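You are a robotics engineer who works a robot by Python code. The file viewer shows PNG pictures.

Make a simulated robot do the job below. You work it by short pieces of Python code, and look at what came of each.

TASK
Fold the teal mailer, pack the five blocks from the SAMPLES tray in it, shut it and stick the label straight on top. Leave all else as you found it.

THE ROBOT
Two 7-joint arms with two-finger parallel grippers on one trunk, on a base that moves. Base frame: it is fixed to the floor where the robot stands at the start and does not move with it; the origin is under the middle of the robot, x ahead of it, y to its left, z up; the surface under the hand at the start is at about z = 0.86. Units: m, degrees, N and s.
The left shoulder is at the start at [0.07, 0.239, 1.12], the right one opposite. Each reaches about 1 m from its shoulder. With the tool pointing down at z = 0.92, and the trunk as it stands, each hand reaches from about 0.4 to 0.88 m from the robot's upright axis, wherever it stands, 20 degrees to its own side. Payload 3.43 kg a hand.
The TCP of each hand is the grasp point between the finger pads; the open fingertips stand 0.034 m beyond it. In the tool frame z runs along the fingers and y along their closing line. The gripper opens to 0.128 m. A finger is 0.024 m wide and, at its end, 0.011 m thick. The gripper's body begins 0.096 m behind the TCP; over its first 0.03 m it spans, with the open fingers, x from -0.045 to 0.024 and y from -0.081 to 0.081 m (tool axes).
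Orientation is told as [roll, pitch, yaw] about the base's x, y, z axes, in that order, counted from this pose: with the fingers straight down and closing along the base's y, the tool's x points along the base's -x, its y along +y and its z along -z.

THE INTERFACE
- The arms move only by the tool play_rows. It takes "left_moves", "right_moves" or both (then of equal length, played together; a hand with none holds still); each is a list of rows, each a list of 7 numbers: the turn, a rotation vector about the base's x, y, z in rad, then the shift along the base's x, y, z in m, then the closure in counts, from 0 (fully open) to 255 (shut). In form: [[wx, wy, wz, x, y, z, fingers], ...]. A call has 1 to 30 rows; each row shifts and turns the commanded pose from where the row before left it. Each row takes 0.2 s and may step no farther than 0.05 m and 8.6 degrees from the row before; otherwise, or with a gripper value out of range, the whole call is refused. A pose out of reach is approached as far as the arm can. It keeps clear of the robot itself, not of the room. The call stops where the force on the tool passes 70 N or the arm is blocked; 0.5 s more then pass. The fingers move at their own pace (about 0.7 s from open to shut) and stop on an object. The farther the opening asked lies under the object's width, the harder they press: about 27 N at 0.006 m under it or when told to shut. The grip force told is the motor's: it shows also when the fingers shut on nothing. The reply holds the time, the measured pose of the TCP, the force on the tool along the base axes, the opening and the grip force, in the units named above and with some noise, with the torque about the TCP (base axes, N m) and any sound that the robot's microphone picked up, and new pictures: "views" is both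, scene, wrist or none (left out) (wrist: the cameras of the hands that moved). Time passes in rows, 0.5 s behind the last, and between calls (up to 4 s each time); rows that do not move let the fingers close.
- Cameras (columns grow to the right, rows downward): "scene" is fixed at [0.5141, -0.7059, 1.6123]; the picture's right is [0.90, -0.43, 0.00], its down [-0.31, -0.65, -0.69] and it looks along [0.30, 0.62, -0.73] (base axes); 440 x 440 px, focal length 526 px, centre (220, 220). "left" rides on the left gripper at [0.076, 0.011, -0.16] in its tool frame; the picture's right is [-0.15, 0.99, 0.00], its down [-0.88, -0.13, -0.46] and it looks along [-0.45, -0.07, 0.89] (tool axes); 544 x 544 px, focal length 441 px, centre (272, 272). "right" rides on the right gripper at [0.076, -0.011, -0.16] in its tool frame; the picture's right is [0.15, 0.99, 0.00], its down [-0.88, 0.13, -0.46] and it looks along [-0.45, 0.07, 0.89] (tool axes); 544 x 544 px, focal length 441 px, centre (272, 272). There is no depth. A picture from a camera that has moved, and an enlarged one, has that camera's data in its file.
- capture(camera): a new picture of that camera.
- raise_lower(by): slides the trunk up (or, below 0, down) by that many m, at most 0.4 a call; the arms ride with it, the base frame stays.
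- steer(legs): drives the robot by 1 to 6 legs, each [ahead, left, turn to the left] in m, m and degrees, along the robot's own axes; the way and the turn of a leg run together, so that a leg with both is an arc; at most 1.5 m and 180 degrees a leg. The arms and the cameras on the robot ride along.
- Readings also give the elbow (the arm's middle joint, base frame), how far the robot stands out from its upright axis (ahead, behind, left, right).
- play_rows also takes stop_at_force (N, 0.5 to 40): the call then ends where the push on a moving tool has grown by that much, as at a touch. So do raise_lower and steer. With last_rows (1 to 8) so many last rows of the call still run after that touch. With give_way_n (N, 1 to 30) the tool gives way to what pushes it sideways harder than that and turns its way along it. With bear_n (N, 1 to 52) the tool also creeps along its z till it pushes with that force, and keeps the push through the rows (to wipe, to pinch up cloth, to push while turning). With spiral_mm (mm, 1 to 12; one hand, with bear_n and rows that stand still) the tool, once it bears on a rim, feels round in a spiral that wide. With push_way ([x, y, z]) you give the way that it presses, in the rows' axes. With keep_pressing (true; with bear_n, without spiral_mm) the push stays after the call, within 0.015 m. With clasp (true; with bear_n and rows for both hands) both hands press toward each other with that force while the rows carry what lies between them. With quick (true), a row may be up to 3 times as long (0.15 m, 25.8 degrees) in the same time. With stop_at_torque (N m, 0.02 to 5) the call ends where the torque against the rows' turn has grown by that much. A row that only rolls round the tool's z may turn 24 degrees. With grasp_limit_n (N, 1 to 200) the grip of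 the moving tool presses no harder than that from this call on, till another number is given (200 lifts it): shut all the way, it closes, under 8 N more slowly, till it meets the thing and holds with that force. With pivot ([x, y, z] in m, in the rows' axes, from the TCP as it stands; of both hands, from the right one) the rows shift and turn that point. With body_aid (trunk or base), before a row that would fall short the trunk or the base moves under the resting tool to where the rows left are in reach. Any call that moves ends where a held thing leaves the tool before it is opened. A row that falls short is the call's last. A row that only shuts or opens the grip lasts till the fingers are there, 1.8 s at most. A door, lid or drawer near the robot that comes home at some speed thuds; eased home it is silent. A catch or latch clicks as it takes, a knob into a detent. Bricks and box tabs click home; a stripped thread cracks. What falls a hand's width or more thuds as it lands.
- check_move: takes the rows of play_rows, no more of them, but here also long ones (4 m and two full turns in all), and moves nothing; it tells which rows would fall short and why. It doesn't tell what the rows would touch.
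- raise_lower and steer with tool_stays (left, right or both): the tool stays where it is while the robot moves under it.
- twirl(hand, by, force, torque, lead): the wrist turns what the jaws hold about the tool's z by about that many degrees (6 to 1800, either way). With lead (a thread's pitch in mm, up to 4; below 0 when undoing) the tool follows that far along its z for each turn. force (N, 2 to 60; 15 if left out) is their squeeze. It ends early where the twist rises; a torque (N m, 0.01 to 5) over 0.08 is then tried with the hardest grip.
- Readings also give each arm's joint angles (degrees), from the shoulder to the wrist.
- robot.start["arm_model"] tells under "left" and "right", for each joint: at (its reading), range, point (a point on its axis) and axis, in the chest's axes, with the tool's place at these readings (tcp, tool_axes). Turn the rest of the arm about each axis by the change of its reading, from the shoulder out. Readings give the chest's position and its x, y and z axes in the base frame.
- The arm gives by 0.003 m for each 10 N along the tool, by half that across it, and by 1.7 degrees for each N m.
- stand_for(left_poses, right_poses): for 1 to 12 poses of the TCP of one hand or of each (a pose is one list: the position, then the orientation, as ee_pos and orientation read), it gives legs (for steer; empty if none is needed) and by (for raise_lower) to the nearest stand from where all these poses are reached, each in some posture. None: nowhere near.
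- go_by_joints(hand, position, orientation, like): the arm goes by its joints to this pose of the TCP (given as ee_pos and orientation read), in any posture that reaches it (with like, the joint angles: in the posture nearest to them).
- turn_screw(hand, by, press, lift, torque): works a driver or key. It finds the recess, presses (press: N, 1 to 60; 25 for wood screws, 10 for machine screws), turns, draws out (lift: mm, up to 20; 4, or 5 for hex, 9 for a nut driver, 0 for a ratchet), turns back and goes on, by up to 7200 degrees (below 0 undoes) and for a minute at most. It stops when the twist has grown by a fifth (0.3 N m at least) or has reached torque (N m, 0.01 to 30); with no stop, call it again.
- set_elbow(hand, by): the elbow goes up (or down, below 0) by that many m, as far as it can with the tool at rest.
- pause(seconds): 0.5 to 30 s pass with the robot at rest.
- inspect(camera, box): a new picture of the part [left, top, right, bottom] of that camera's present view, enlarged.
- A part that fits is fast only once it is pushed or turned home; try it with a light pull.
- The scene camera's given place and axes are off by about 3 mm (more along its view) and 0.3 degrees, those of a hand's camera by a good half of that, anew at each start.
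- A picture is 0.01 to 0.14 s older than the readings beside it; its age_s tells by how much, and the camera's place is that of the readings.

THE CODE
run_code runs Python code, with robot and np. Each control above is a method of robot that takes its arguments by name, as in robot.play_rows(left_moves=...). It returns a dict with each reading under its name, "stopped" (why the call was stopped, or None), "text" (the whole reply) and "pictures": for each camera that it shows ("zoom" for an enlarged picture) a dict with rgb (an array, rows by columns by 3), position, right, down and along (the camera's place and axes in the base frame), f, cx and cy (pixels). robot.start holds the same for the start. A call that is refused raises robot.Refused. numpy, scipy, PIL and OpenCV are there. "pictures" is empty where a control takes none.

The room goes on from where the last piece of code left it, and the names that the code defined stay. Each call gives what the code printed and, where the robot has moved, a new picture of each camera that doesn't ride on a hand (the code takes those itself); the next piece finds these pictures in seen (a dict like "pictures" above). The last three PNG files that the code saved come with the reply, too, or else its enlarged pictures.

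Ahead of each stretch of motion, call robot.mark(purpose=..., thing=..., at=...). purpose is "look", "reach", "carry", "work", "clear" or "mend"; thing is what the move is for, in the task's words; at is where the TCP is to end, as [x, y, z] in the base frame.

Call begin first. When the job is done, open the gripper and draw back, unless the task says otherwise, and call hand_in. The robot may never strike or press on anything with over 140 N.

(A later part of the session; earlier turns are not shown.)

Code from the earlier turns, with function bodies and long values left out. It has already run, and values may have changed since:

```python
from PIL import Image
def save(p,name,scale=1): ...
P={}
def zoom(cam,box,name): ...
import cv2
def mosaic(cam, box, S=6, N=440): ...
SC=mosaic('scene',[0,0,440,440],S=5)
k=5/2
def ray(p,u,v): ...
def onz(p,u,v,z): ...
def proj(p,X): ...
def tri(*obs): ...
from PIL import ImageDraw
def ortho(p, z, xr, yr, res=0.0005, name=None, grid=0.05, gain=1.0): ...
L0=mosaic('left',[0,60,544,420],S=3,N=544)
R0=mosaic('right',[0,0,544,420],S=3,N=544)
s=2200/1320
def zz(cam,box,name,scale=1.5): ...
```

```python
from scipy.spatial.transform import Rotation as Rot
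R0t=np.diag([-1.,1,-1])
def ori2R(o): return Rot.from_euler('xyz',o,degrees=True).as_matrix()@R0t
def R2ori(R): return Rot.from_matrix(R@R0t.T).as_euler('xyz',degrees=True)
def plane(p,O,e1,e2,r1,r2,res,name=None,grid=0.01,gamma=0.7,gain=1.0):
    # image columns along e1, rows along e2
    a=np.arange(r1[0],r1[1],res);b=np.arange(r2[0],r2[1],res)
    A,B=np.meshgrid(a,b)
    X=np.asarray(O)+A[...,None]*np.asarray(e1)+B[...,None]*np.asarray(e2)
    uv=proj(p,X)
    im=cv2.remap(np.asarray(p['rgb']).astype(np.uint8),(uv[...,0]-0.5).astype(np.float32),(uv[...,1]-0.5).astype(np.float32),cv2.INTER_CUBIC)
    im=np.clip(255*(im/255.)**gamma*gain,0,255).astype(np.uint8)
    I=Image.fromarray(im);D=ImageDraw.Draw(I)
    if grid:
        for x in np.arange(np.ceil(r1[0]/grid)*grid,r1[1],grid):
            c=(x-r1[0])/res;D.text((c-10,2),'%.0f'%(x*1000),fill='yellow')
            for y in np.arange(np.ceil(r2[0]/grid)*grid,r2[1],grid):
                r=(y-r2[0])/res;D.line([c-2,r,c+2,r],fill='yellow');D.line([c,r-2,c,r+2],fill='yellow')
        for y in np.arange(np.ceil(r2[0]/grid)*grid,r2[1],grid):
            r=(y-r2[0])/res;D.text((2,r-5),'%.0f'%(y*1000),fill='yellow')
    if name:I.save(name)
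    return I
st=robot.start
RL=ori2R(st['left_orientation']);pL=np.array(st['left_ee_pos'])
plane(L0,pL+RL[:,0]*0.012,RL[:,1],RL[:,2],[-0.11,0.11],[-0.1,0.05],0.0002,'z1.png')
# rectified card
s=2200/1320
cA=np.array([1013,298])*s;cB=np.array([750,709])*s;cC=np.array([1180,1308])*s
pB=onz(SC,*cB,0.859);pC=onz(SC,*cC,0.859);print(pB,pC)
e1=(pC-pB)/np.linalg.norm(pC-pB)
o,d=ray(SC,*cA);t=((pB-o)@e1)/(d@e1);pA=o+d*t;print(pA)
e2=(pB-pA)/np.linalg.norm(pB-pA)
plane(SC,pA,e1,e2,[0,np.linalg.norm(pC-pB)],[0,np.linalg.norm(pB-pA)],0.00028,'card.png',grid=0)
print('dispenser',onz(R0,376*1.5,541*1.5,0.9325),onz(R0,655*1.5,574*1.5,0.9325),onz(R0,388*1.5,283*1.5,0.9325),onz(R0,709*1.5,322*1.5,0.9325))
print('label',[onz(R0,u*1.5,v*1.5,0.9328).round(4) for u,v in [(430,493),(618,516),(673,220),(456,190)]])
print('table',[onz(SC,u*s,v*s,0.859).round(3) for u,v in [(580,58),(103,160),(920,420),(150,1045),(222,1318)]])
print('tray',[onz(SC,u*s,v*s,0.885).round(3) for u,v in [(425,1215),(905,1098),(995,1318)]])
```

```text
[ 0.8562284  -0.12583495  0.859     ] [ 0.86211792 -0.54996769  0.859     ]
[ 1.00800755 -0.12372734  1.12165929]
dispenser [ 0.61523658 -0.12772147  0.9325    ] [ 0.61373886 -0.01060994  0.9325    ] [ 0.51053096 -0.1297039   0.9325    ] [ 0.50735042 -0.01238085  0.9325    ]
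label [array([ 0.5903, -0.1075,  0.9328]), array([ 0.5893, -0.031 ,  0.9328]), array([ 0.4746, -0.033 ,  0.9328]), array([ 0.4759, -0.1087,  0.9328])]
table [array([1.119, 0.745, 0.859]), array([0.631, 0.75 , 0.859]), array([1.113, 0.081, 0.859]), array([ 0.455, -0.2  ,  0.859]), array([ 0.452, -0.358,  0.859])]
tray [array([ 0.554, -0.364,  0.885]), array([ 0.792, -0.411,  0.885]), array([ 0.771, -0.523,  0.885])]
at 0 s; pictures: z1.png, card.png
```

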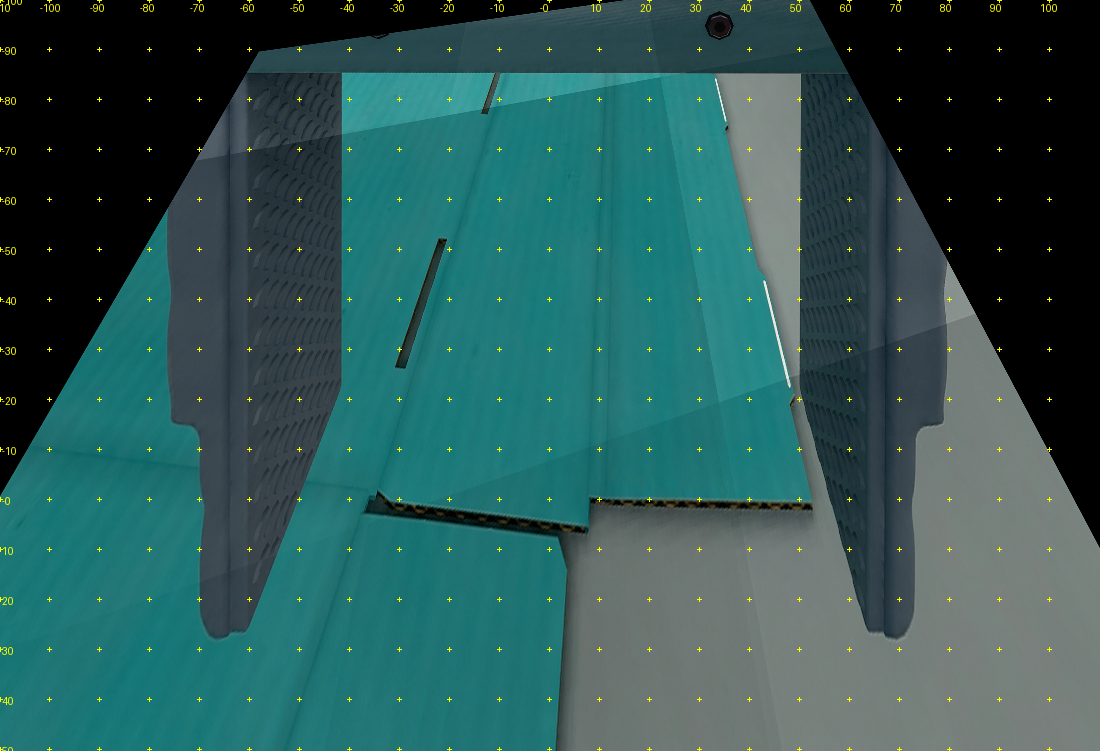

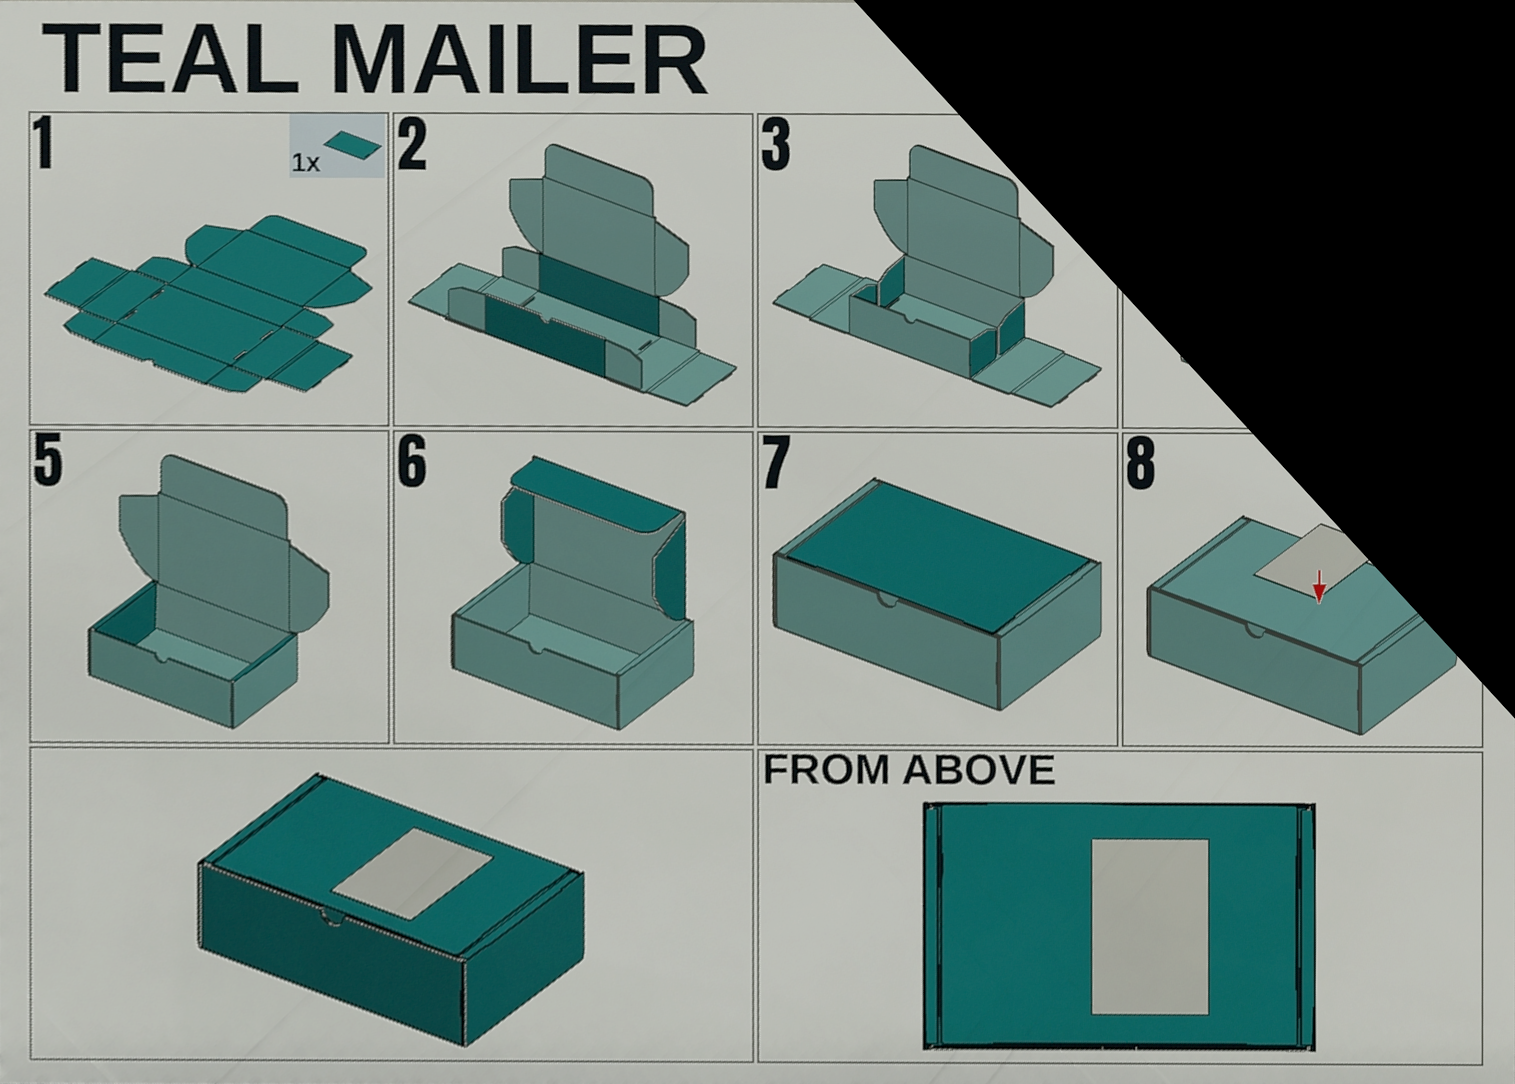

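```python
def Rz(a):
    a=np.radians(a);return np.array([[np.cos(a),-np.sin(a),0],[np.sin(a),np.cos(a),0],[0,0,1]])
yaw=2.6
U=Rz(yaw)[:,0];V=Rz(yaw)[:,1]
O=np.array([0.7065,0.217,0.861])
I=plane(SC,O,-V,-U,[-0.02,0.31],[-0.40,0.0],0.0003,'z1.png',grid=0.01,gamma=1,gain=2.0)
I=plane(SC,O,-V,-U,[-0.31,0.31],[-0.10,0.17],0.0004,'z2.png',grid=0.01,gamma=1,gain=2.0)
O2=np.array([0.7025,0.2135,0.861])
I=plane(L0,O2,-V,-U,[-0.30,-0.06],[0.0,0.17],0.0002,'z3.png',grid=0.01,gamma=1,gain=1.5)
for z in [0,0.2,0.3,0.4,0.5]: print(z,onz(SC,30*s,1200*s,z).round(3),onz(SC,90*s,1318*s,z).round(3))
```

```text
0 [0.229 0.249 0.   ] [0.26  0.096 0.   ]
0.2 [0.264 0.13  0.2  ] [ 0.292 -0.004  0.2  ]
0.3 [0.282 0.071 0.3  ] [ 0.308 -0.053  0.3  ]
0.4 [0.3   0.012 0.4  ] [ 0.323 -0.103  0.4  ]
0.5 [ 0.317 -0.047  0.5  ] [ 0.339 -0.153  0.5  ]
at 0 s; pictures: z1.png, z2.png, z3.png
```

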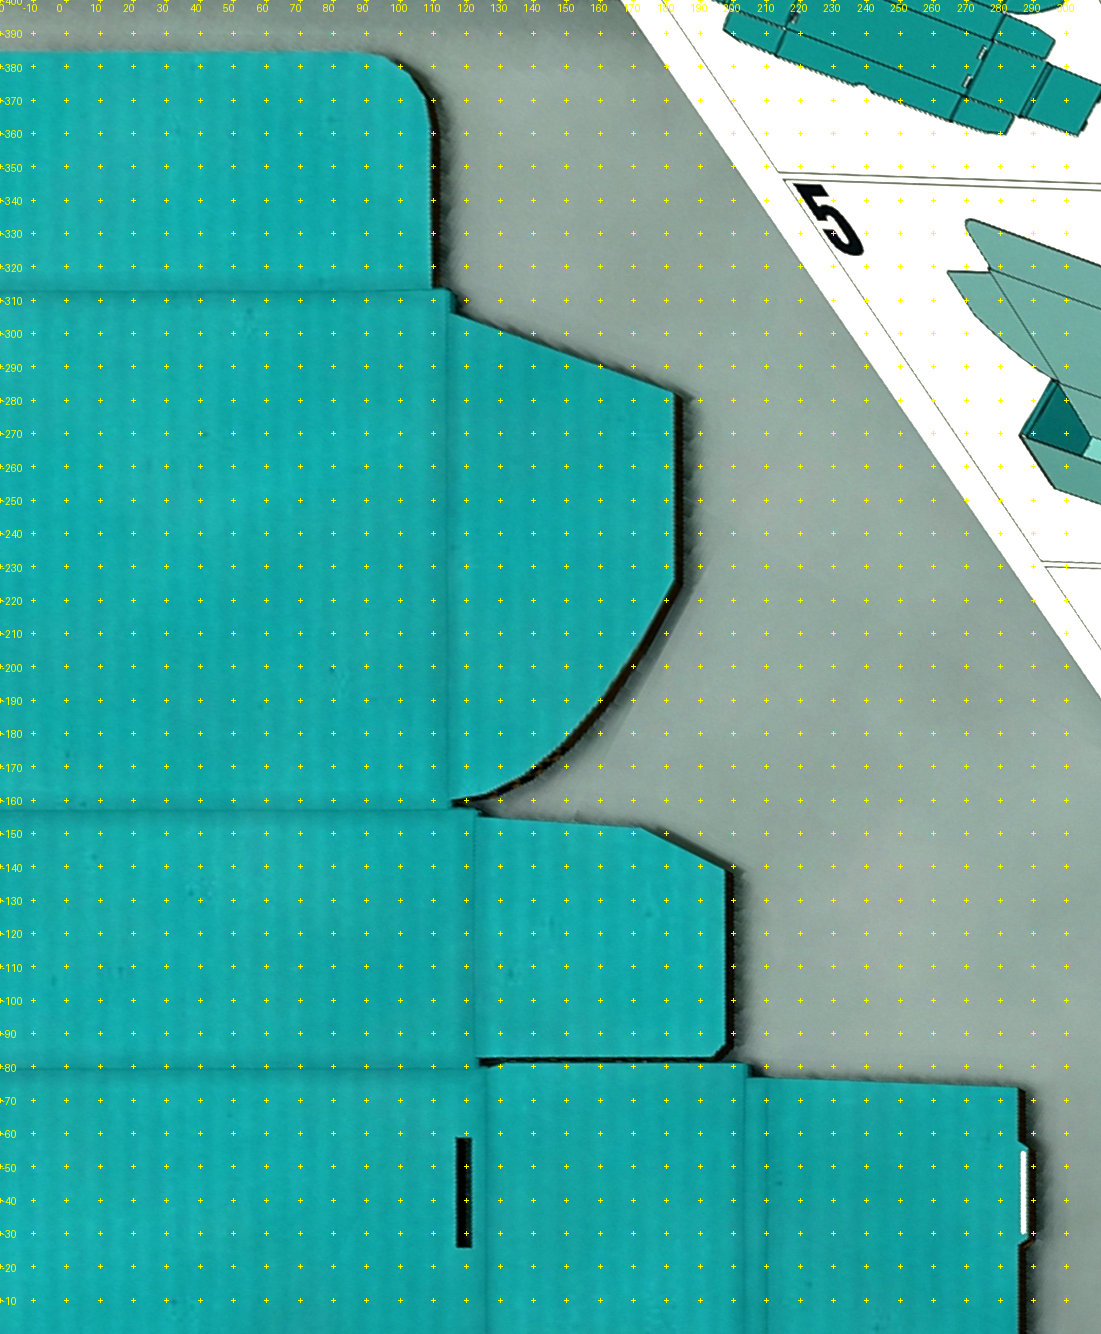

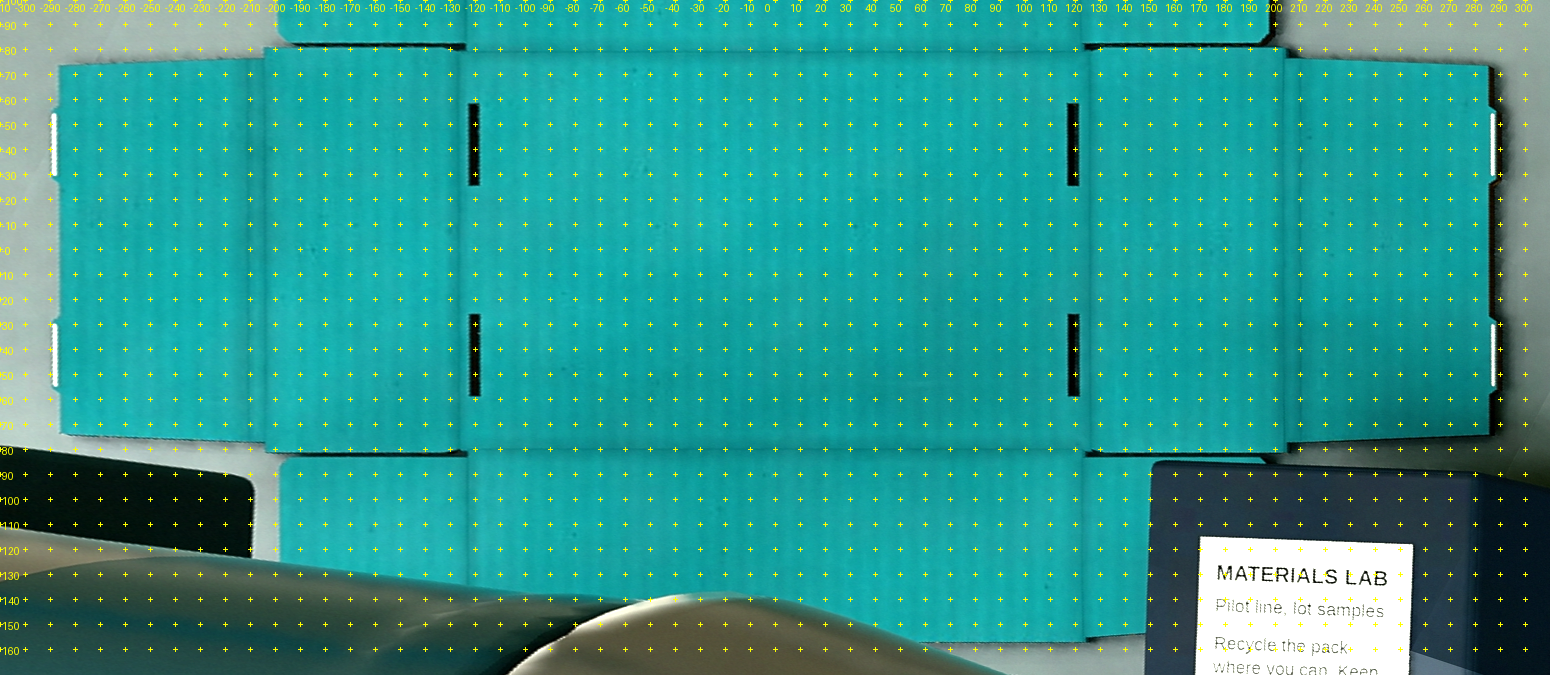

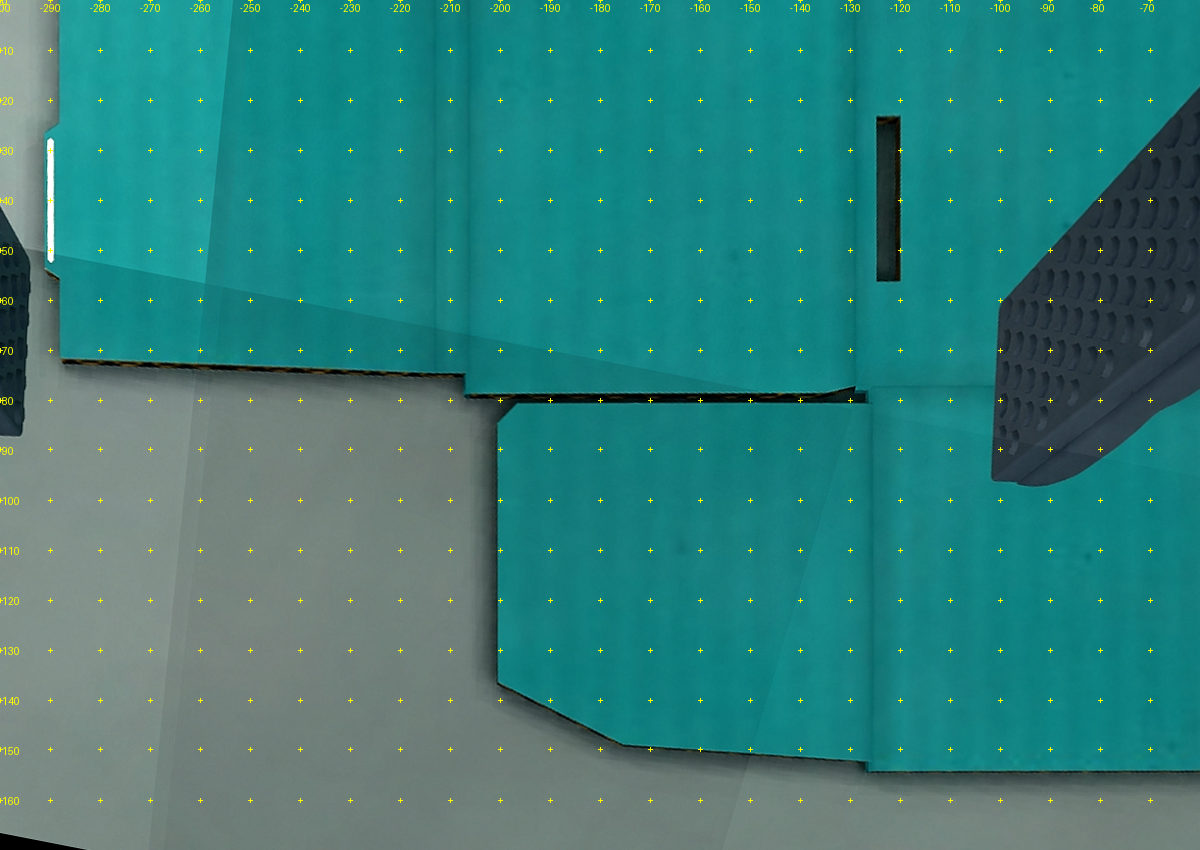

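```python
from scipy.optimize import least_squares
AM=robot.start['arm_model']
S={k:v for k,v in robot.start.items()}
def fk(h,q,chest=None):
    m=AM[h];T=np.eye(4);pts=[]
    for i in range(7):
        p=np.array(m['point'][i]);a=np.array(m['axis'][i]);a=a/np.linalg.norm(a)
        pts.append(T[:3,:3]@p+T[:3,3])
        R=Rot.from_rotvec(a*np.radians(q[i]-m['at'][i])).as_matrix()
        M=np.eye(4);M[:3,:3]=R;M[:3,3]=p-R@p;T=T@M
    tcp=T[:3,:3]@np.array(m['tcp'])+T[:3,3];Rt=T[:3,:3]@np.array(m['tool_axes']).T
    c=np.array(S['chest position'] if chest is None else chest)
    return tcp+c,Rt,np.array(pts)+c
def ik(h,p,R,q0,chest=None,w=0.002):
    lo,hi=np.array(AM[h]['range']).T;q0=np.clip(q0,lo+0.1,hi-0.1)
    def f(q):
        t,Rt,_=fk(h,q,chest)
        return np.r_[(t-p)*100,Rot.from_matrix(Rt@R.T).as_rotvec()*20,(q-q0)*w]
    r=least_squares(f,q0,bounds=(lo,hi));t,Rt,pts=fk(h,r.x,chest)
    return r.x,np.linalg.norm(t-p),np.degrees(Rot.from_matrix(Rt@R.T).magnitude()),pts
def Rx(a):return Rot.from_euler('x',a,degrees=True).as_matrix()
def Ry(a):return Rot.from_euler('y',a,degrees=True).as_matrix()
ch=np.array([0.093,0.171,1.119])
def test(h,seq,ch=ch):
    q=np.array(S[h+'_joint angles'])
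    for n,p,R in seq:
        for _ in range(2): q,e,er,pts=ik(h,np.array(p),R,q,ch)
        print(h,n,q.round(0),'err %.3f %.1f'%(e,er),'elbow',pts[3].round(2))
D=R0t
test('right',[('y45',[0.6,0.15,1.0],Rz(45)@D),('front edge',[0.61,0.17,0.895],Rz(90)@D),('over',[0.64,0.17,0.93],Ry(25)@Rz(90)@D),('hold',[0.54,0.27,0.90],Rz(90)@D),
 ('rside',[0.62,0.09,0.895],D),('rside2',[0.62,0.19,1.03],D),('tray',[0.74,-0.5,0.90],D),('in box',[0.62,0.3,0.91],D)])
test('left',[('hold',[0.72,0.29,0.895],Rx(-25)@Rz(-90)@D),('flap',[0.94,0.36,0.895],Ry(-10)@Rz(-90)@D),('flap2',[0.935,0.36,0.91],Rz(-90)@D),('top',[0.70,0.36,1.13],Rz(-90)@D),('over',[0.59,0.36,1.1],Ry(-25)@Rz(-90)@D),
 ('lside',[0.62,0.545,0.895],D),('lside2',[0.62,0.44,1.03],D)])
```

```text
right y45 [  98.   20.  -82.  108.  -79.   98. -135.] err 0.000 0.0 elbow [ 0.57 -0.18  1.19]
right front edge [  94.   17.  -94.  111.  -90.   87. -172.] err 0.009 5.3 elbow [ 0.58 -0.16  1.15]
right over [  76.   12.  -64.   92.  -81.  115. -172.] err 0.033 14.9 elbow [ 0.58 -0.13  1.03]
right hold [  76.    1.  -73.  107.  -99.  110. -168.] err 0.000 0.0 elbow [ 0.58 -0.05  1.03]
right rside [  70.   23.  -62.  112. -101.  115.  -98.] err 0.000 0.0 elbow [ 0.54 -0.21  0.99]
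right rside2 [ 88.  10. -65.  99. -87. 115. -90.] err 0.000 0.0 elbow [ 0.59 -0.11  1.12]
right tray [  98.   63. -102.   64.  -90.   84. -172.] err 0.017 9.2 elbow [ 0.38 -0.44  1.15]
right in box [ 99.  -1. -98.  90. -80.  82. -91.] err 0.000 0.0 elbow [ 0.58 -0.03  1.19]
left hold [ 67.  34. -56.  97.  87. -91. -33.] err 0.000 0.0 elbow [0.51 0.63 0.99]
left flap [ 85.  13. -72.  40.  70. -88. -65.] err 0.000 0.0 elbow [0.58 0.47 1.09]
left flap2 [ 90.   0. -70.  10.  70. -92. -81.] err 0.004 1.5 elbow [0.59 0.38 1.13]
left top [ 103.   32.  -72.   89.  102. -115.  -29.] err 0.000 0.0 elbow [0.53 0.61 1.22]
left over [ 102.   43.  -67.  131.   92. -107.   -4.] err 0.000 0.0 elbow [0.48 0.68 1.2 ]
left lside [ 81.  63. -76. 113.  88. -97.  49.] err 0.000 0.0 elbow [0.38 0.78 1.09]
left lside2 [  95.   50.  -73.  113.  102. -108.   65.] err 0.000 0.0 elbow [0.46 0.72 1.16]
at 0 s; pictures: none, as the robot has not moved
```

```python
from scipy.spatial.transform import Slerp
G={'left':0,'right':0}
LOG=[]
def upd(r,show=True):
    for k,v in r.items():
        if k not in('pictures',): S[k]=v
    LOG.append({k:v for k,v in r.items() if k!='pictures'})
    if show:
        t=r['text'].split('\n')
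        extra=[l for l in t if not any(l.startswith(k) for k in ['clock','left_','right_','trunk travel','robot x','stands out','chest'])]
        print('t',r.get('clock'),'stopped:',r['stopped'],'|',' / '.join(extra))
        for h in ['left','right']:
            if h+'_ee_pos' in r: print(' ',h[0].upper(),r[h+'_ee_pos'],r[h+'_orientation'],'F',r[h+'_ft_force'],'M',r[h+'_moment'],'w',r[h+'_opening'],'g',r[h+'_grasp_force'],'elb',np.round(r[h+'_elbow'],2).tolist(),'q',np.round(r[h+'_joint angles']).astype(int).tolist())
    return r
def pose(h): return np.array(S[h+'_ee_pos'],float),ori2R(S[h+'_orientation'])
def cnt(w): return float(np.clip(255*(1-w/0.128),0,255))
def rows_from(h,poses,start=None):
    p0,Ra=pose(h) if start is None else start
    rows=[]
    for p,R,g in poses:
        rows.append([*Rot.from_matrix(R@Ra.T).as_rotvec(),*(np.asarray(p)-p0),int(round(g))]);p0=np.asarray(p);Ra=R
    return [[float(x) for x in r[:6]]+[r[6]] for r in rows]
def path(h,wps,n=None,v=0.035,wdeg=7.0,rnd=0.4,start=None,g0=None,ease=True):
    # wps: (p,R,g); rounded corners; returns list of poses, one a row
    p0,Ra=pose(h) if start is None else start
    W=[(p0,Ra,G[h] if g0 is None else g0)]
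    for p,R,g in wps: W.append((W[-1][0] if p is None else np.array(p,float),W[-1][1] if R is None else R,W[-1][2] if g is None else g))
    def mix(a,b,t): return (a[0]+(b[0]-a[0])*t,Rot.from_rotvec(Rot.from_matrix(b[1]@a[1].T).as_rotvec()*t).as_matrix()@a[1],a[2]+(b[2]-a[2])*t)
    def dist(a,b): return max(np.linalg.norm(a[0]-b[0])/v,np.degrees(Rot.from_matrix(b[1]@a[1].T).magnitude())/wdeg,abs(a[2]-b[2])/90,1e-6)
    dense=[W[0]]
    for i in range(1,len(W)-1):
        d1=dist(W[i-1],W[i]);d2=dist(W[i],W[i+1]);m=min(d1,d2)*rnd
        a=mix(W[i],W[i-1],m/d1);b=mix(W[i],W[i+1],m/d2)
        for t in np.linspace(0,1,9): dense.append(mix(mix(a,W[i],t),mix(W[i],b,t),t))
    dense.append(W[-1])
    sd=np.r_[0,np.cumsum([dist(a,b) for a,b in zip(dense,dense[1:])])]
    if n is None: n=max(1,int(np.ceil(sd[-1]+(1.5 if ease and sd[-1]>1.5 else 0))))
    wt=np.ones(n)
    if ease and n>=4: wt[0]=0.55;wt[-1]=0.35;wt[-2]=0.7
    ss=np.cumsum(wt)/wt.sum()*sd[-1];out=[]
    for x in ss:
        i=min(max(np.searchsorted(sd,x)-1,0),len(sd)-2)
        out.append(mix(dense[i],dense[i+1],min(1,(x-sd[i])/(sd[i+1]-sd[i]))))
    return out
CMD={}
def play(left=None,right=None,cont=False,check=False,show=True,**kw):
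    P_={'left':left,'right':right};P_={h:list(p) for h,p in P_.items() if p}
    n=max(len(p) for p in P_.values())
    for h in P_: P_[h]+= [P_[h][-1]]*(n-len(P_[h]))
    R_={h:rows_from(h,P_[h],CMD[h] if (cont is True or cont==h) else None) for h in P_}
    if check:
        for i in [0]:
            r=robot.check_move(**{h+'_moves':R_[h][:30] for h in R_});print('CHECK',n,'rows:',r['text'][:700])
        return r
    for i in range(0,n,30):
        r=robot.play_rows(**{h+'_moves':R_[h][i:i+30] for h in R_},**{'views':'none',**kw})
        upd(r,show)
        for h in R_:
            G[h]=R_[h][i:i+30][-1][6]
            CMD[h]=P_[h][i:i+30][-1][:2] if r['stopped'] is None else pose(h)
        if r['stopped'] is not None: break
    return r
def both(lw,rw,**kw):
    n=max(len(path('left',lw,**kw)),len(path('right',rw,**kw)))
    return dict(left=path('left',lw,n=n,**kw),right=path('right',rw,n=n,**kw))
def cam(c,name=None,scale=1.6,gamma=0.75):
    p=robot.capture(camera=c)['pictures'][c]
    if name:
        a=(255*(np.asarray(p['rgb'])/255.)**gamma).astype(np.uint8)
        Image.fromarray(a).resize((int(a.shape[1]*scale),int(a.shape[0]*scale)),Image.LANCZOS).save(name)
    return p
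robot.mark(purpose='reach',thing='teal mailer',at=[0.606,0.097,1.099])
r=upd(robot.steer(legs=[[0.09,0.17,0]]))
print(r['text'])
pl=cam('left','l.png');pr=cam('right','r.png')
```

```text
t 2.3 stopped: None | 
  L [0.6687, 0.5817, 0.9941] [0.0, 0.1, 0.1] F [0.1, 0.7, -0.1] M [0.03, -0.02, -0.01] w 0.1281 g 0.0 elb [0.41, 0.76, 1.09] q [79, 58, -56, 101, 88, -115, 41]
  R [0.6087, 0.0963, 1.0994] [0.0, 0.1, 0.1] F [1.0, 0.1, 0.8] M [0.01, 0.0, -0.02] w 0.1278 g 0.0 elb [0.54, -0.23, 1.25] q [109, 26, -80, 106, -68, 102, -96]
clock: 2.3
left_ee_pos: [0.6687, 0.5817, 0.9941]
left_orientation: [0.0, 0.1, 0.1]
left_ft_force: [0.1, 0.7, -0.1]
left_moment: [0.03, -0.02, -0.01]
left_opening: 0.1281
left_grasp_force: 0.0
left_joint angles: [78.9, 57.5, -55.8, 100.6, 88.3, -115.3, 40.9]
left_elbow: [0.4123, 0.7573, 1.089]
right_ee_pos: [0.6087, 0.0963, 1.0994]
right_orientation: [0.0, 0.1, 0.1]
right_ft_force: [1.0, 0.1, 0.8]
right_moment: [0.01, 0.0, -0.02]
right_opening: 0.1278
right_grasp_force: 0.0
right_joint angles: [108.8, 25.5, -80.0, 105.5, -68.4, 102.3, -96.1]
right_elbow: [0.5408, -0.2259, 1.255]
trunk travel left (down, up): [-0.6, 0.34]
robot x, y, heading: [0.0928, 0.1653, 0.1]
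stands out: [0.636, 0.299, 0.672, 0.463]
chest position: [0.0944, 0.1693, 1.1196]
chest axes: [[1.0, 0.0015, -0.0039], [-0.0015, 1.0, -0.0007], [0.0039, 0.0008, 1.0]]
at 2 s; pictures: scene, l.png, r.png
```

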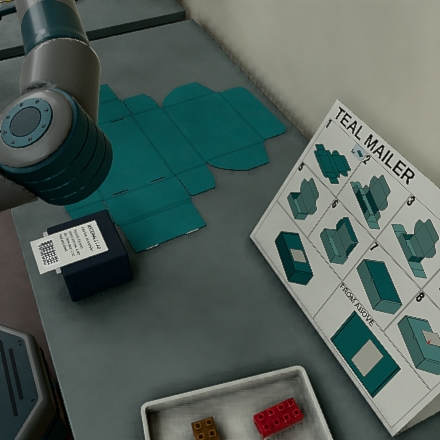

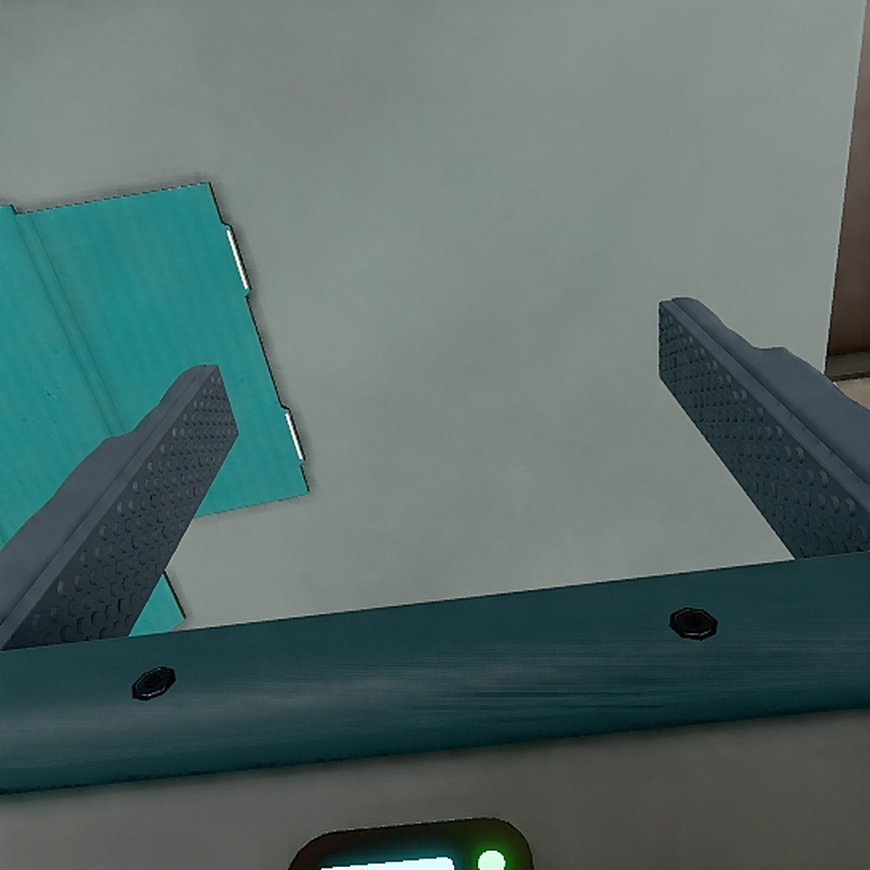

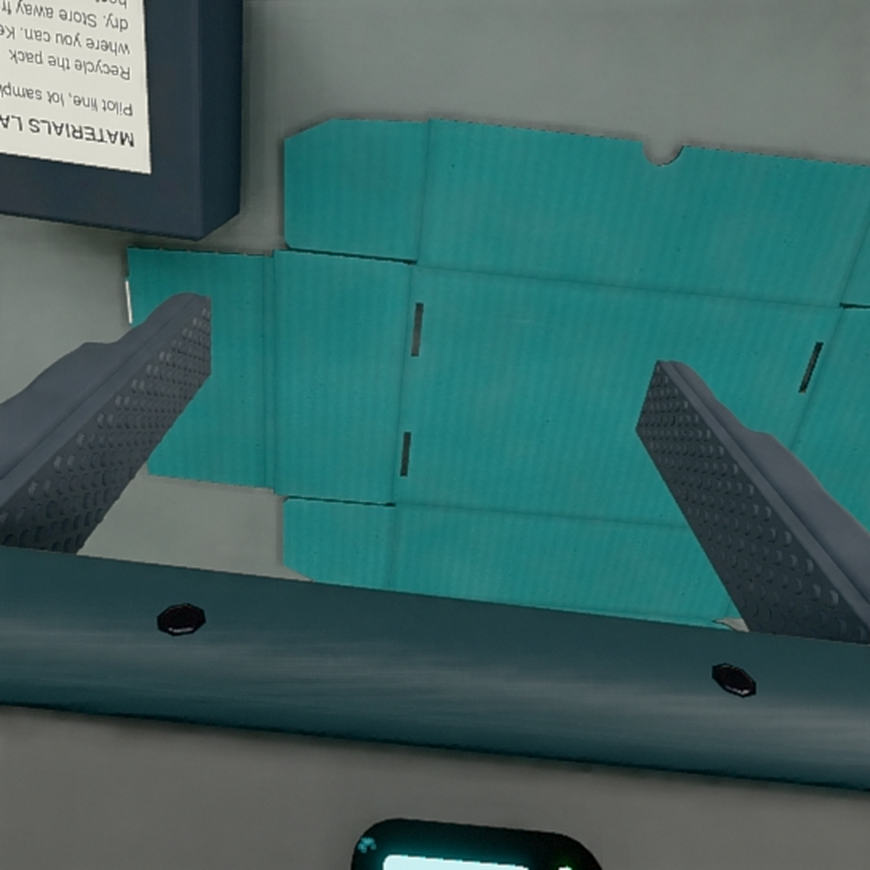

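```python
ZT=0.8585; TH=0.0026
BOX=dict(c=np.array([0.705,0.2165]),yaw=2.6)
def B(u,v,h=0.0):  # box frame (m); h above the table
    return np.r_[BOX['c'],ZT]+Rz(BOX['yaw'])@np.array([u,v,h])
def RB(): return Rz(BOX['yaw'])
ANG=dict(F=0,Bk=0,lid=0,flap=0,eFL=0,eFR=0,eBL=0,eBR=0,oL=0,oR=0,iL=0,iR=0,wL=0,wR=0)
def hinge(p,ax,a):
    R=Rot.from_rotvec(np.array(ax,float)*np.radians(a)).as_matrix();M=np.eye(4);M[:3,:3]=R;p=np.array([p[0],p[1],1.3]);M[:3,3]=p-R@p;return M
def panels(A=None,z=2.6):
    A={**ANG,**(A or {})};out={}
    def add(n,M,pts):
        Q=np.array([[u,v,z,1] for u,v in pts])@M.T
        out[n]=np.array([B(*(q[:3]/1000)) for q in Q])
    I=np.eye(4)
    add('base',I,[(-79.5,-126),(-79.5,126),(79.5,126),(79.5,-126)])
    MF=hinge((-79.5,0),(0,1,0),A['F']);add('F',MF,[(-79.5,-123.5),(-157,-123.5),(-157,123.5),(-79.5,123.5)])
    MB=hinge((79.5,0),(0,-1,0),A['Bk']);add('Bk',MB,[(79.5,-123.5),(157,-123.5),(157,123.5),(79.5,123.5)])
    ML=MB@hinge((157,0),(0,-1,0),A['lid']);add('lid',ML,[(157,-115),(313,-115),(313,115),(157,115)])
    add('flap',ML@hinge((313,0),(0,-1,0),A['flap']),[(313,-110),(365,-110),(379,-104),(385,-90),(385,90),(379,104),(365,110),(313,110)])
    for s_,n in((1,'L'),(-1,'R')):
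        for k,(M,su) in {'F':(MF,-1),'B':(MB,1)}.items():
            add('e'+k+n,M@hinge((0,123*s_),(s_,0,0),A['e'+k+n]),[(su*u,s_*v) for u,v in[(83,123),(83,194),(87,198),(140,198),(152,172),(155,123)]])
        MO=hinge((0,126*s_),(s_,0,0),A['o'+n]);add('o'+n,MO,[(-81,126*s_),(-81,204*s_),(81,204*s_),(81,126*s_)])
        MI=MO@hinge((0,204*s_),(s_,0,0),A['i'+n]/2)@hinge((0,210.5*s_),(s_,0,0),A['i'+n]/2)
        add('i'+n,MI,[(u,s_*v) for u,v in[(-77,210.5),(-74,285.5),(-57,285.5),(-55,288.5),(-29,288.5),(-27,285.5),(27,285.5),(29,288.5),(55,288.5),(57,285.5),(74,285.5),(77,210.5)]])
        add('w'+n,ML@hinge((0,115*s_),(s_,0,0),A['w'+n]),[(u,s_*v) for u,v in[(160,115),(162,128),(171,146),(188,162),(226,183),(282,183),(307,115)]])
        for su in(1,-1): add('s%d%s'%(su,n),I,[(su*26,117*s_),(su*58.5,117*s_),(su*58.5,121.7*s_),(su*26,121.7*s_)])
    return out
def overlay(p,name,A=None,scale=2,gamma=0.75,crop=None,only=None,z=2.6):
    a=(255*(np.asarray(p['rgb'])/255.)**gamma).astype(np.uint8)
    I=Image.fromarray(a).resize((int(a.shape[1]*scale),int(a.shape[0]*scale)),Image.LANCZOS);D=ImageDraw.Draw(I)
    for n,Q in panels(A,z).items():
        if only and n not in only: continue
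        if ((Q-p['position'])@p['along']).min()<0.02: continue
        uv=proj(p,Q)*scale-0.5
        D.line([tuple(x) for x in np.r_[uv,uv[:1]]],fill=(255,60,60),width=1)
    if crop: I=I.crop([int(c*scale) for c in crop])
    I.save(name)
overlay(pr,'r.png',scale=2.5,crop=[0,50,544,400]);overlay(pl,'l.png',scale=2.5,crop=[0,50,300,400])
```

```text
at 2 s; pictures: r.png, l.png
```

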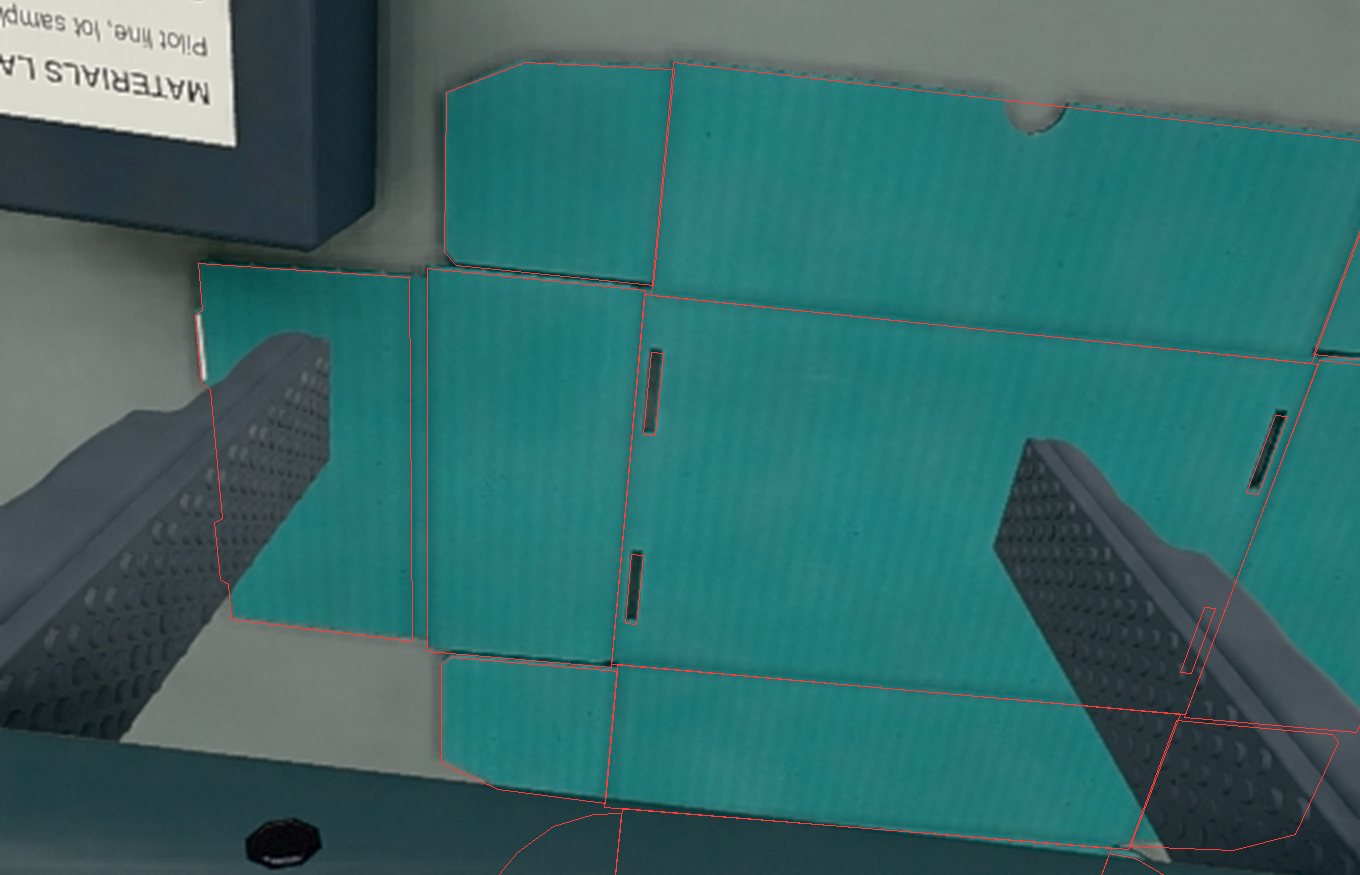

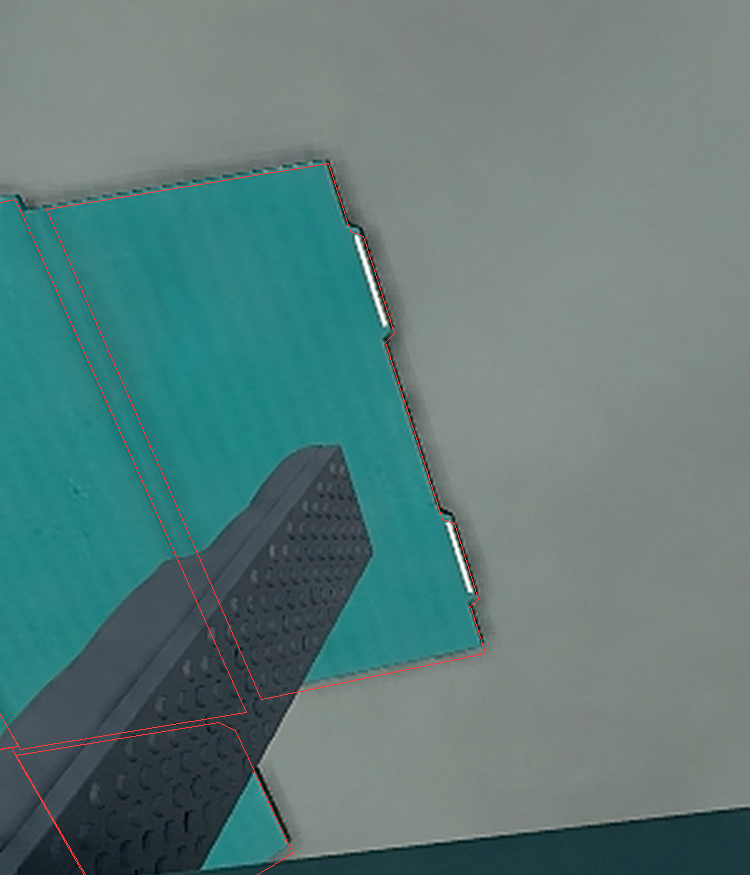

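```python
D=R0t
def tcp_for(P_,R,loc): return np.asarray(P_)-R@np.asarray(loc,float)
def pt(h,loc):
    p,R=pose(h);return p+R@np.asarray(loc,float)
def inB(X): return Rz(BOX['yaw']).T@(np.asarray(X)-np.r_[BOX['c'],ZT])
RLh=RB()@Rx(-35)@Rz(-90)@D
pLh=tcp_for(B(0.035,0.06,TH+0.008),RLh,[0.011,0,0.034])
wR=0.10
RRf=RB()@Ry(-2.5)@Rz(-90)@D
pRf=tcp_for(B(-0.163,-0.035,0.010),RRf,[0,-wR/2,0.034])
mv=both([(pLh+[0,0.03,0.05],RLh,cnt(0.05)),(pLh,RLh,cnt(0.05))],[(pRf+[0,-0.01,0.05],RRf,cnt(wR)),(pRf,RRf,cnt(wR))])
r=play(**mv,check=True)
print(pLh,pRf)
```

```text
CHECK 17 rows: every row is in reach
[0.73676629 0.28850607 0.90326051] [0.59217496 0.17634058 0.90464861]
at 2 s; pictures: scene
```

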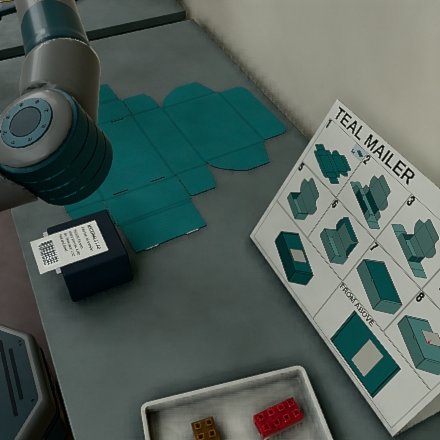

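```python
robot.mark(purpose='reach',thing='teal mailer (base and front wall)',at=pRf.tolist())
r=play(**mv)
pl=cam('left');pr=cam('right')
overlay(pr,'r.png',scale=1.8);overlay(pl,'l.png',scale=1.8)
```

```text
t 7.0 stopped: None | left joints allow a turn about the tool's z of: [130.0, -210.0] / right joints allow a turn about the tool's z of: [170.0, -170.0]
  L [0.7352, 0.2883, 0.9058] [-0.1, -35.2, -87.4] F [-0.2, -1.0, -0.5] M [-0.03, 0.01, -0.03] w 0.05 g 0.1 elb [0.49, 0.65, 1.01] q [68, 38, -59, 96, 95, -79, -36]
  R [0.5901, 0.1764, 0.9065] [2.3, -0.2, -87.4] F [0.6, -0.3, -0.2] M [-0.03, -0.01, 0.0] w 0.0998 g 0.1 elb [0.57, -0.15, 1.21] q [103, 16, -101, 113, -84, 79, 3]
at 7 s; pictures: scene, r.png, l.png
```

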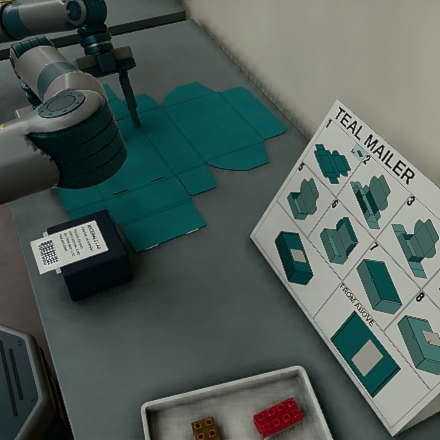

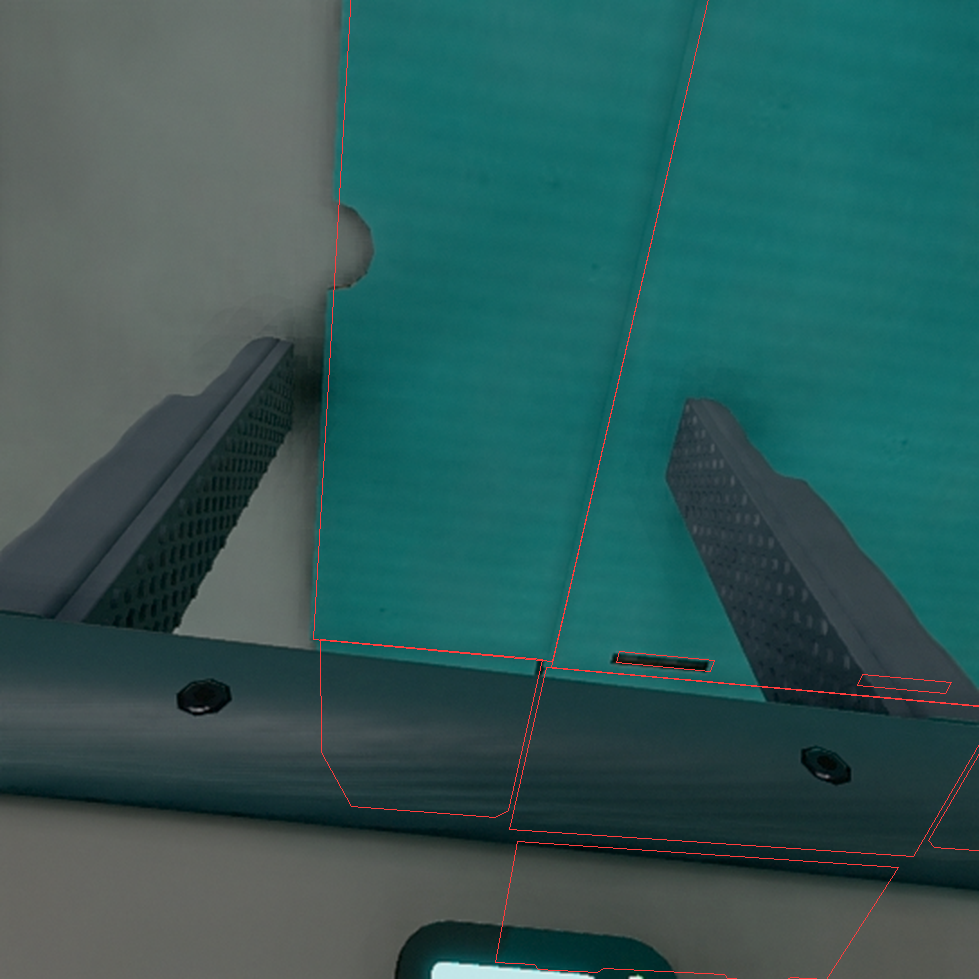

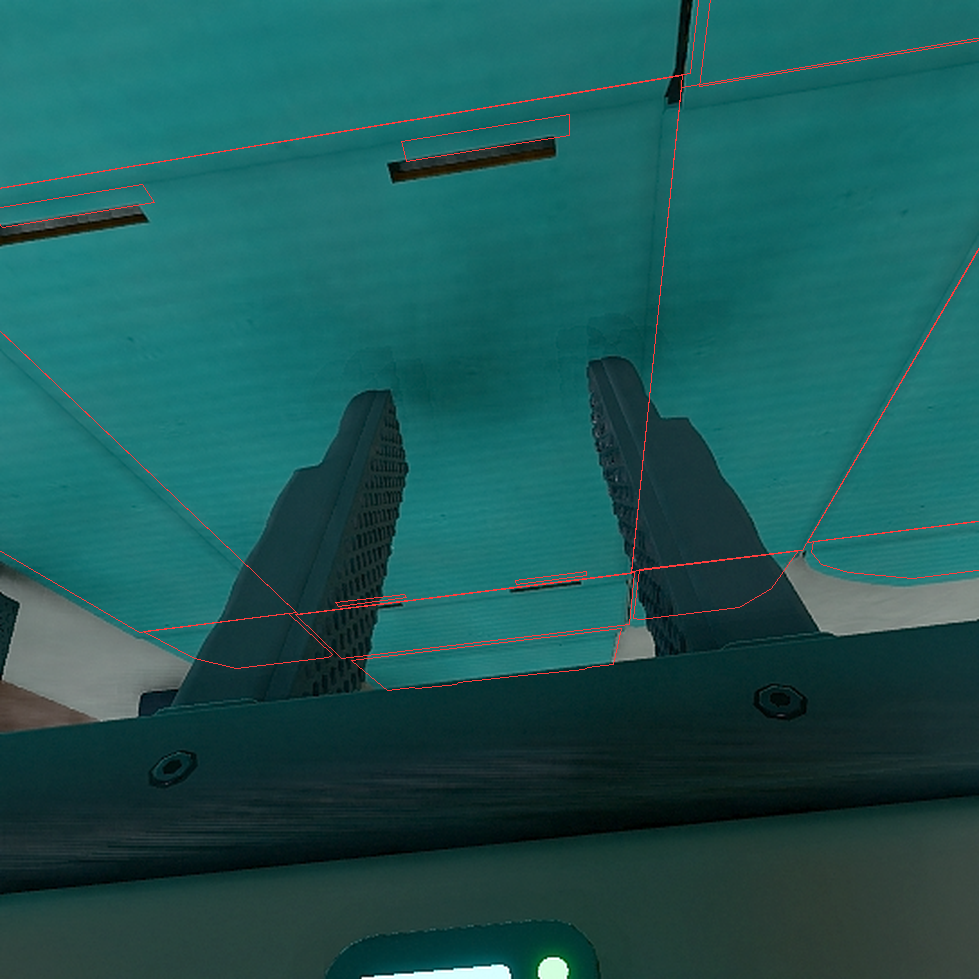

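```python
def rel(h,ds,g=None,rot=None):
    # rows by shifts in base axes
    return [[*(rot[i] if rot else [0.,0.,0.]),*[float(x) for x in d],int(round(G[h] if g is None else g))] for i,d in enumerate(ds)]
def raw(h,rows,show=True,**kw):
    r=robot.play_rows(**{h+'_moves':[[float(x) for x in r_[:6]]+[int(round(r_[6]))] for r_ in rows]},**{'views':'none',**kw});upd(r,show);G[h]=int(round(rows[-1][6]));CMD[h]=pose(h);return r
robot.mark(purpose='work',thing='teal mailer (hold the base down)',at=(pLh-[0,0,0.008]).tolist())
r=raw('left',rel('left',[[0,0,-0.003]]*2+[[0,0,0]]*3),bear_n=18,push_way=[0,0,-1],keep_pressing=True)
print('L corner',inB(pt('left',[0.011,0,0.034])))
robot.mark(purpose='reach',thing='teal mailer (front wall edge)',at=(pRf-[0,0,0.01]).tolist())
r=raw('right',rel('right',[[0,0,-0.004]]*2+[[0,0,-0.002]]*5),stop_at_force=3)
print('R pad edge',inB(pt('right',[0,-wR/2,0.034])))
print(r['text'])
```

```text
t 8.2 stopped: None | left joints allow a turn about the tool's z of: [130.0, -210.0]
  L [0.735, 0.289, 0.8977] [0.1, -35.9, -87.5] F [-1.1, 1.2, 19.9] M [-0.23, 0.12, -0.02] w 0.05 g 0.2 elb [0.49, 0.66, 1.0] q [67, 38, -59, 96, 95, -78, -37]
  R [0.5877, 0.1762, 0.9053] [2.3, -0.2, -87.4] F [-0.1, -0.4, 0.5] M [0.03, 0.0, 0.0] w 0.0998 g 0.0 elb [0.57, -0.16, 1.2] q [102, 16, -101, 113, -84, 79, 3]
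L corner [0.03329803 0.06003822 0.00520853]
t 9.7 stopped: stopped in row 5 (right hand): the force on the tool changed by as much as was asked; the commanded pose now lies on the row's line, as far along as the tool got | right joints allow a turn about the tool's z of: [170.0, -170.0] / stopped in row 5 (right hand): the force on the tool changed by as much as was asked; the commanded pose now lies on the row's line, as far along as the tool got
  L [0.735, 0.289, 0.8978] [0.1, -35.8, -87.4] F [-1.1, 0.9, 16.9] M [-0.18, 0.14, -0.01] w 0.05 g 0.0 elb [0.49, 0.65, 1.0] q [67, 38, -59, 96, 94, -78, -37]
  R [0.5897, 0.1753, 0.8956] [2.1, 0.0, -87.4] F [1.0, -0.1, 1.8] M [0.05, 0.07, 0.02] w 0.1 g 0.1 elb [0.57, -0.16, 1.2] q [102, 16, -102, 113, -85, 78, 3]
R pad edge [-0.1657708  -0.03592723  0.00129065]
clock: 9.7
left_ee_pos: [0.735, 0.289, 0.8978]
left_orientation: [0.1, -35.8, -87.4]
left_ft_force: [-1.1, 0.9, 16.9]
left_still pressing with: 18
left_moment: [-0.18, 0.14, -0.01]
left_opening: 0.05
left_grasp_force: 0.0
left_joint angles: [67.3, 38.4, -59.2, 95.6, 94.5, -78.2, -36.7]
left_elbow: [0.493, 0.6524, 0.9999]
right_ee_pos: [0.5897, 0.1753, 0.8956]
right_orientation: [2.1, 0.0, -87.4]
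right_ft_force: [1.0, -0.1, 1.8]
right_moment: [0.05, 0.07, 0.02]
right_opening: 0.1
right_grasp_force: 0.1
right_joint angles: [101.6, 15.9, -101.6, 113.0, -85.2, 78.3, 3.2]
right_elbow: [0.5747, -0.1574, 1.1973]
right joints allow a turn about the tool's z of: [170.0, -170.0]
trunk travel left (down, up): [-0.601, 0.339]
robot x, y, heading: [0.0927, 0.1653, 0.1]
stands out: [0.708, 0.299, 0.571, 0.392]
chest position: [0.0933, 0.1699, 1.1207]
chest axes: [[1.0, 0.0016, -0.0027], [-0.0016, 1.0, -0.0007], [0.0027, 0.0007, 1.0]]
stopped in row 5 (right hand): the force on the tool changed by as much as was asked; the commanded pose now lies on the row's line, as far along as the tool got
at 10 s; pictures: scene
```

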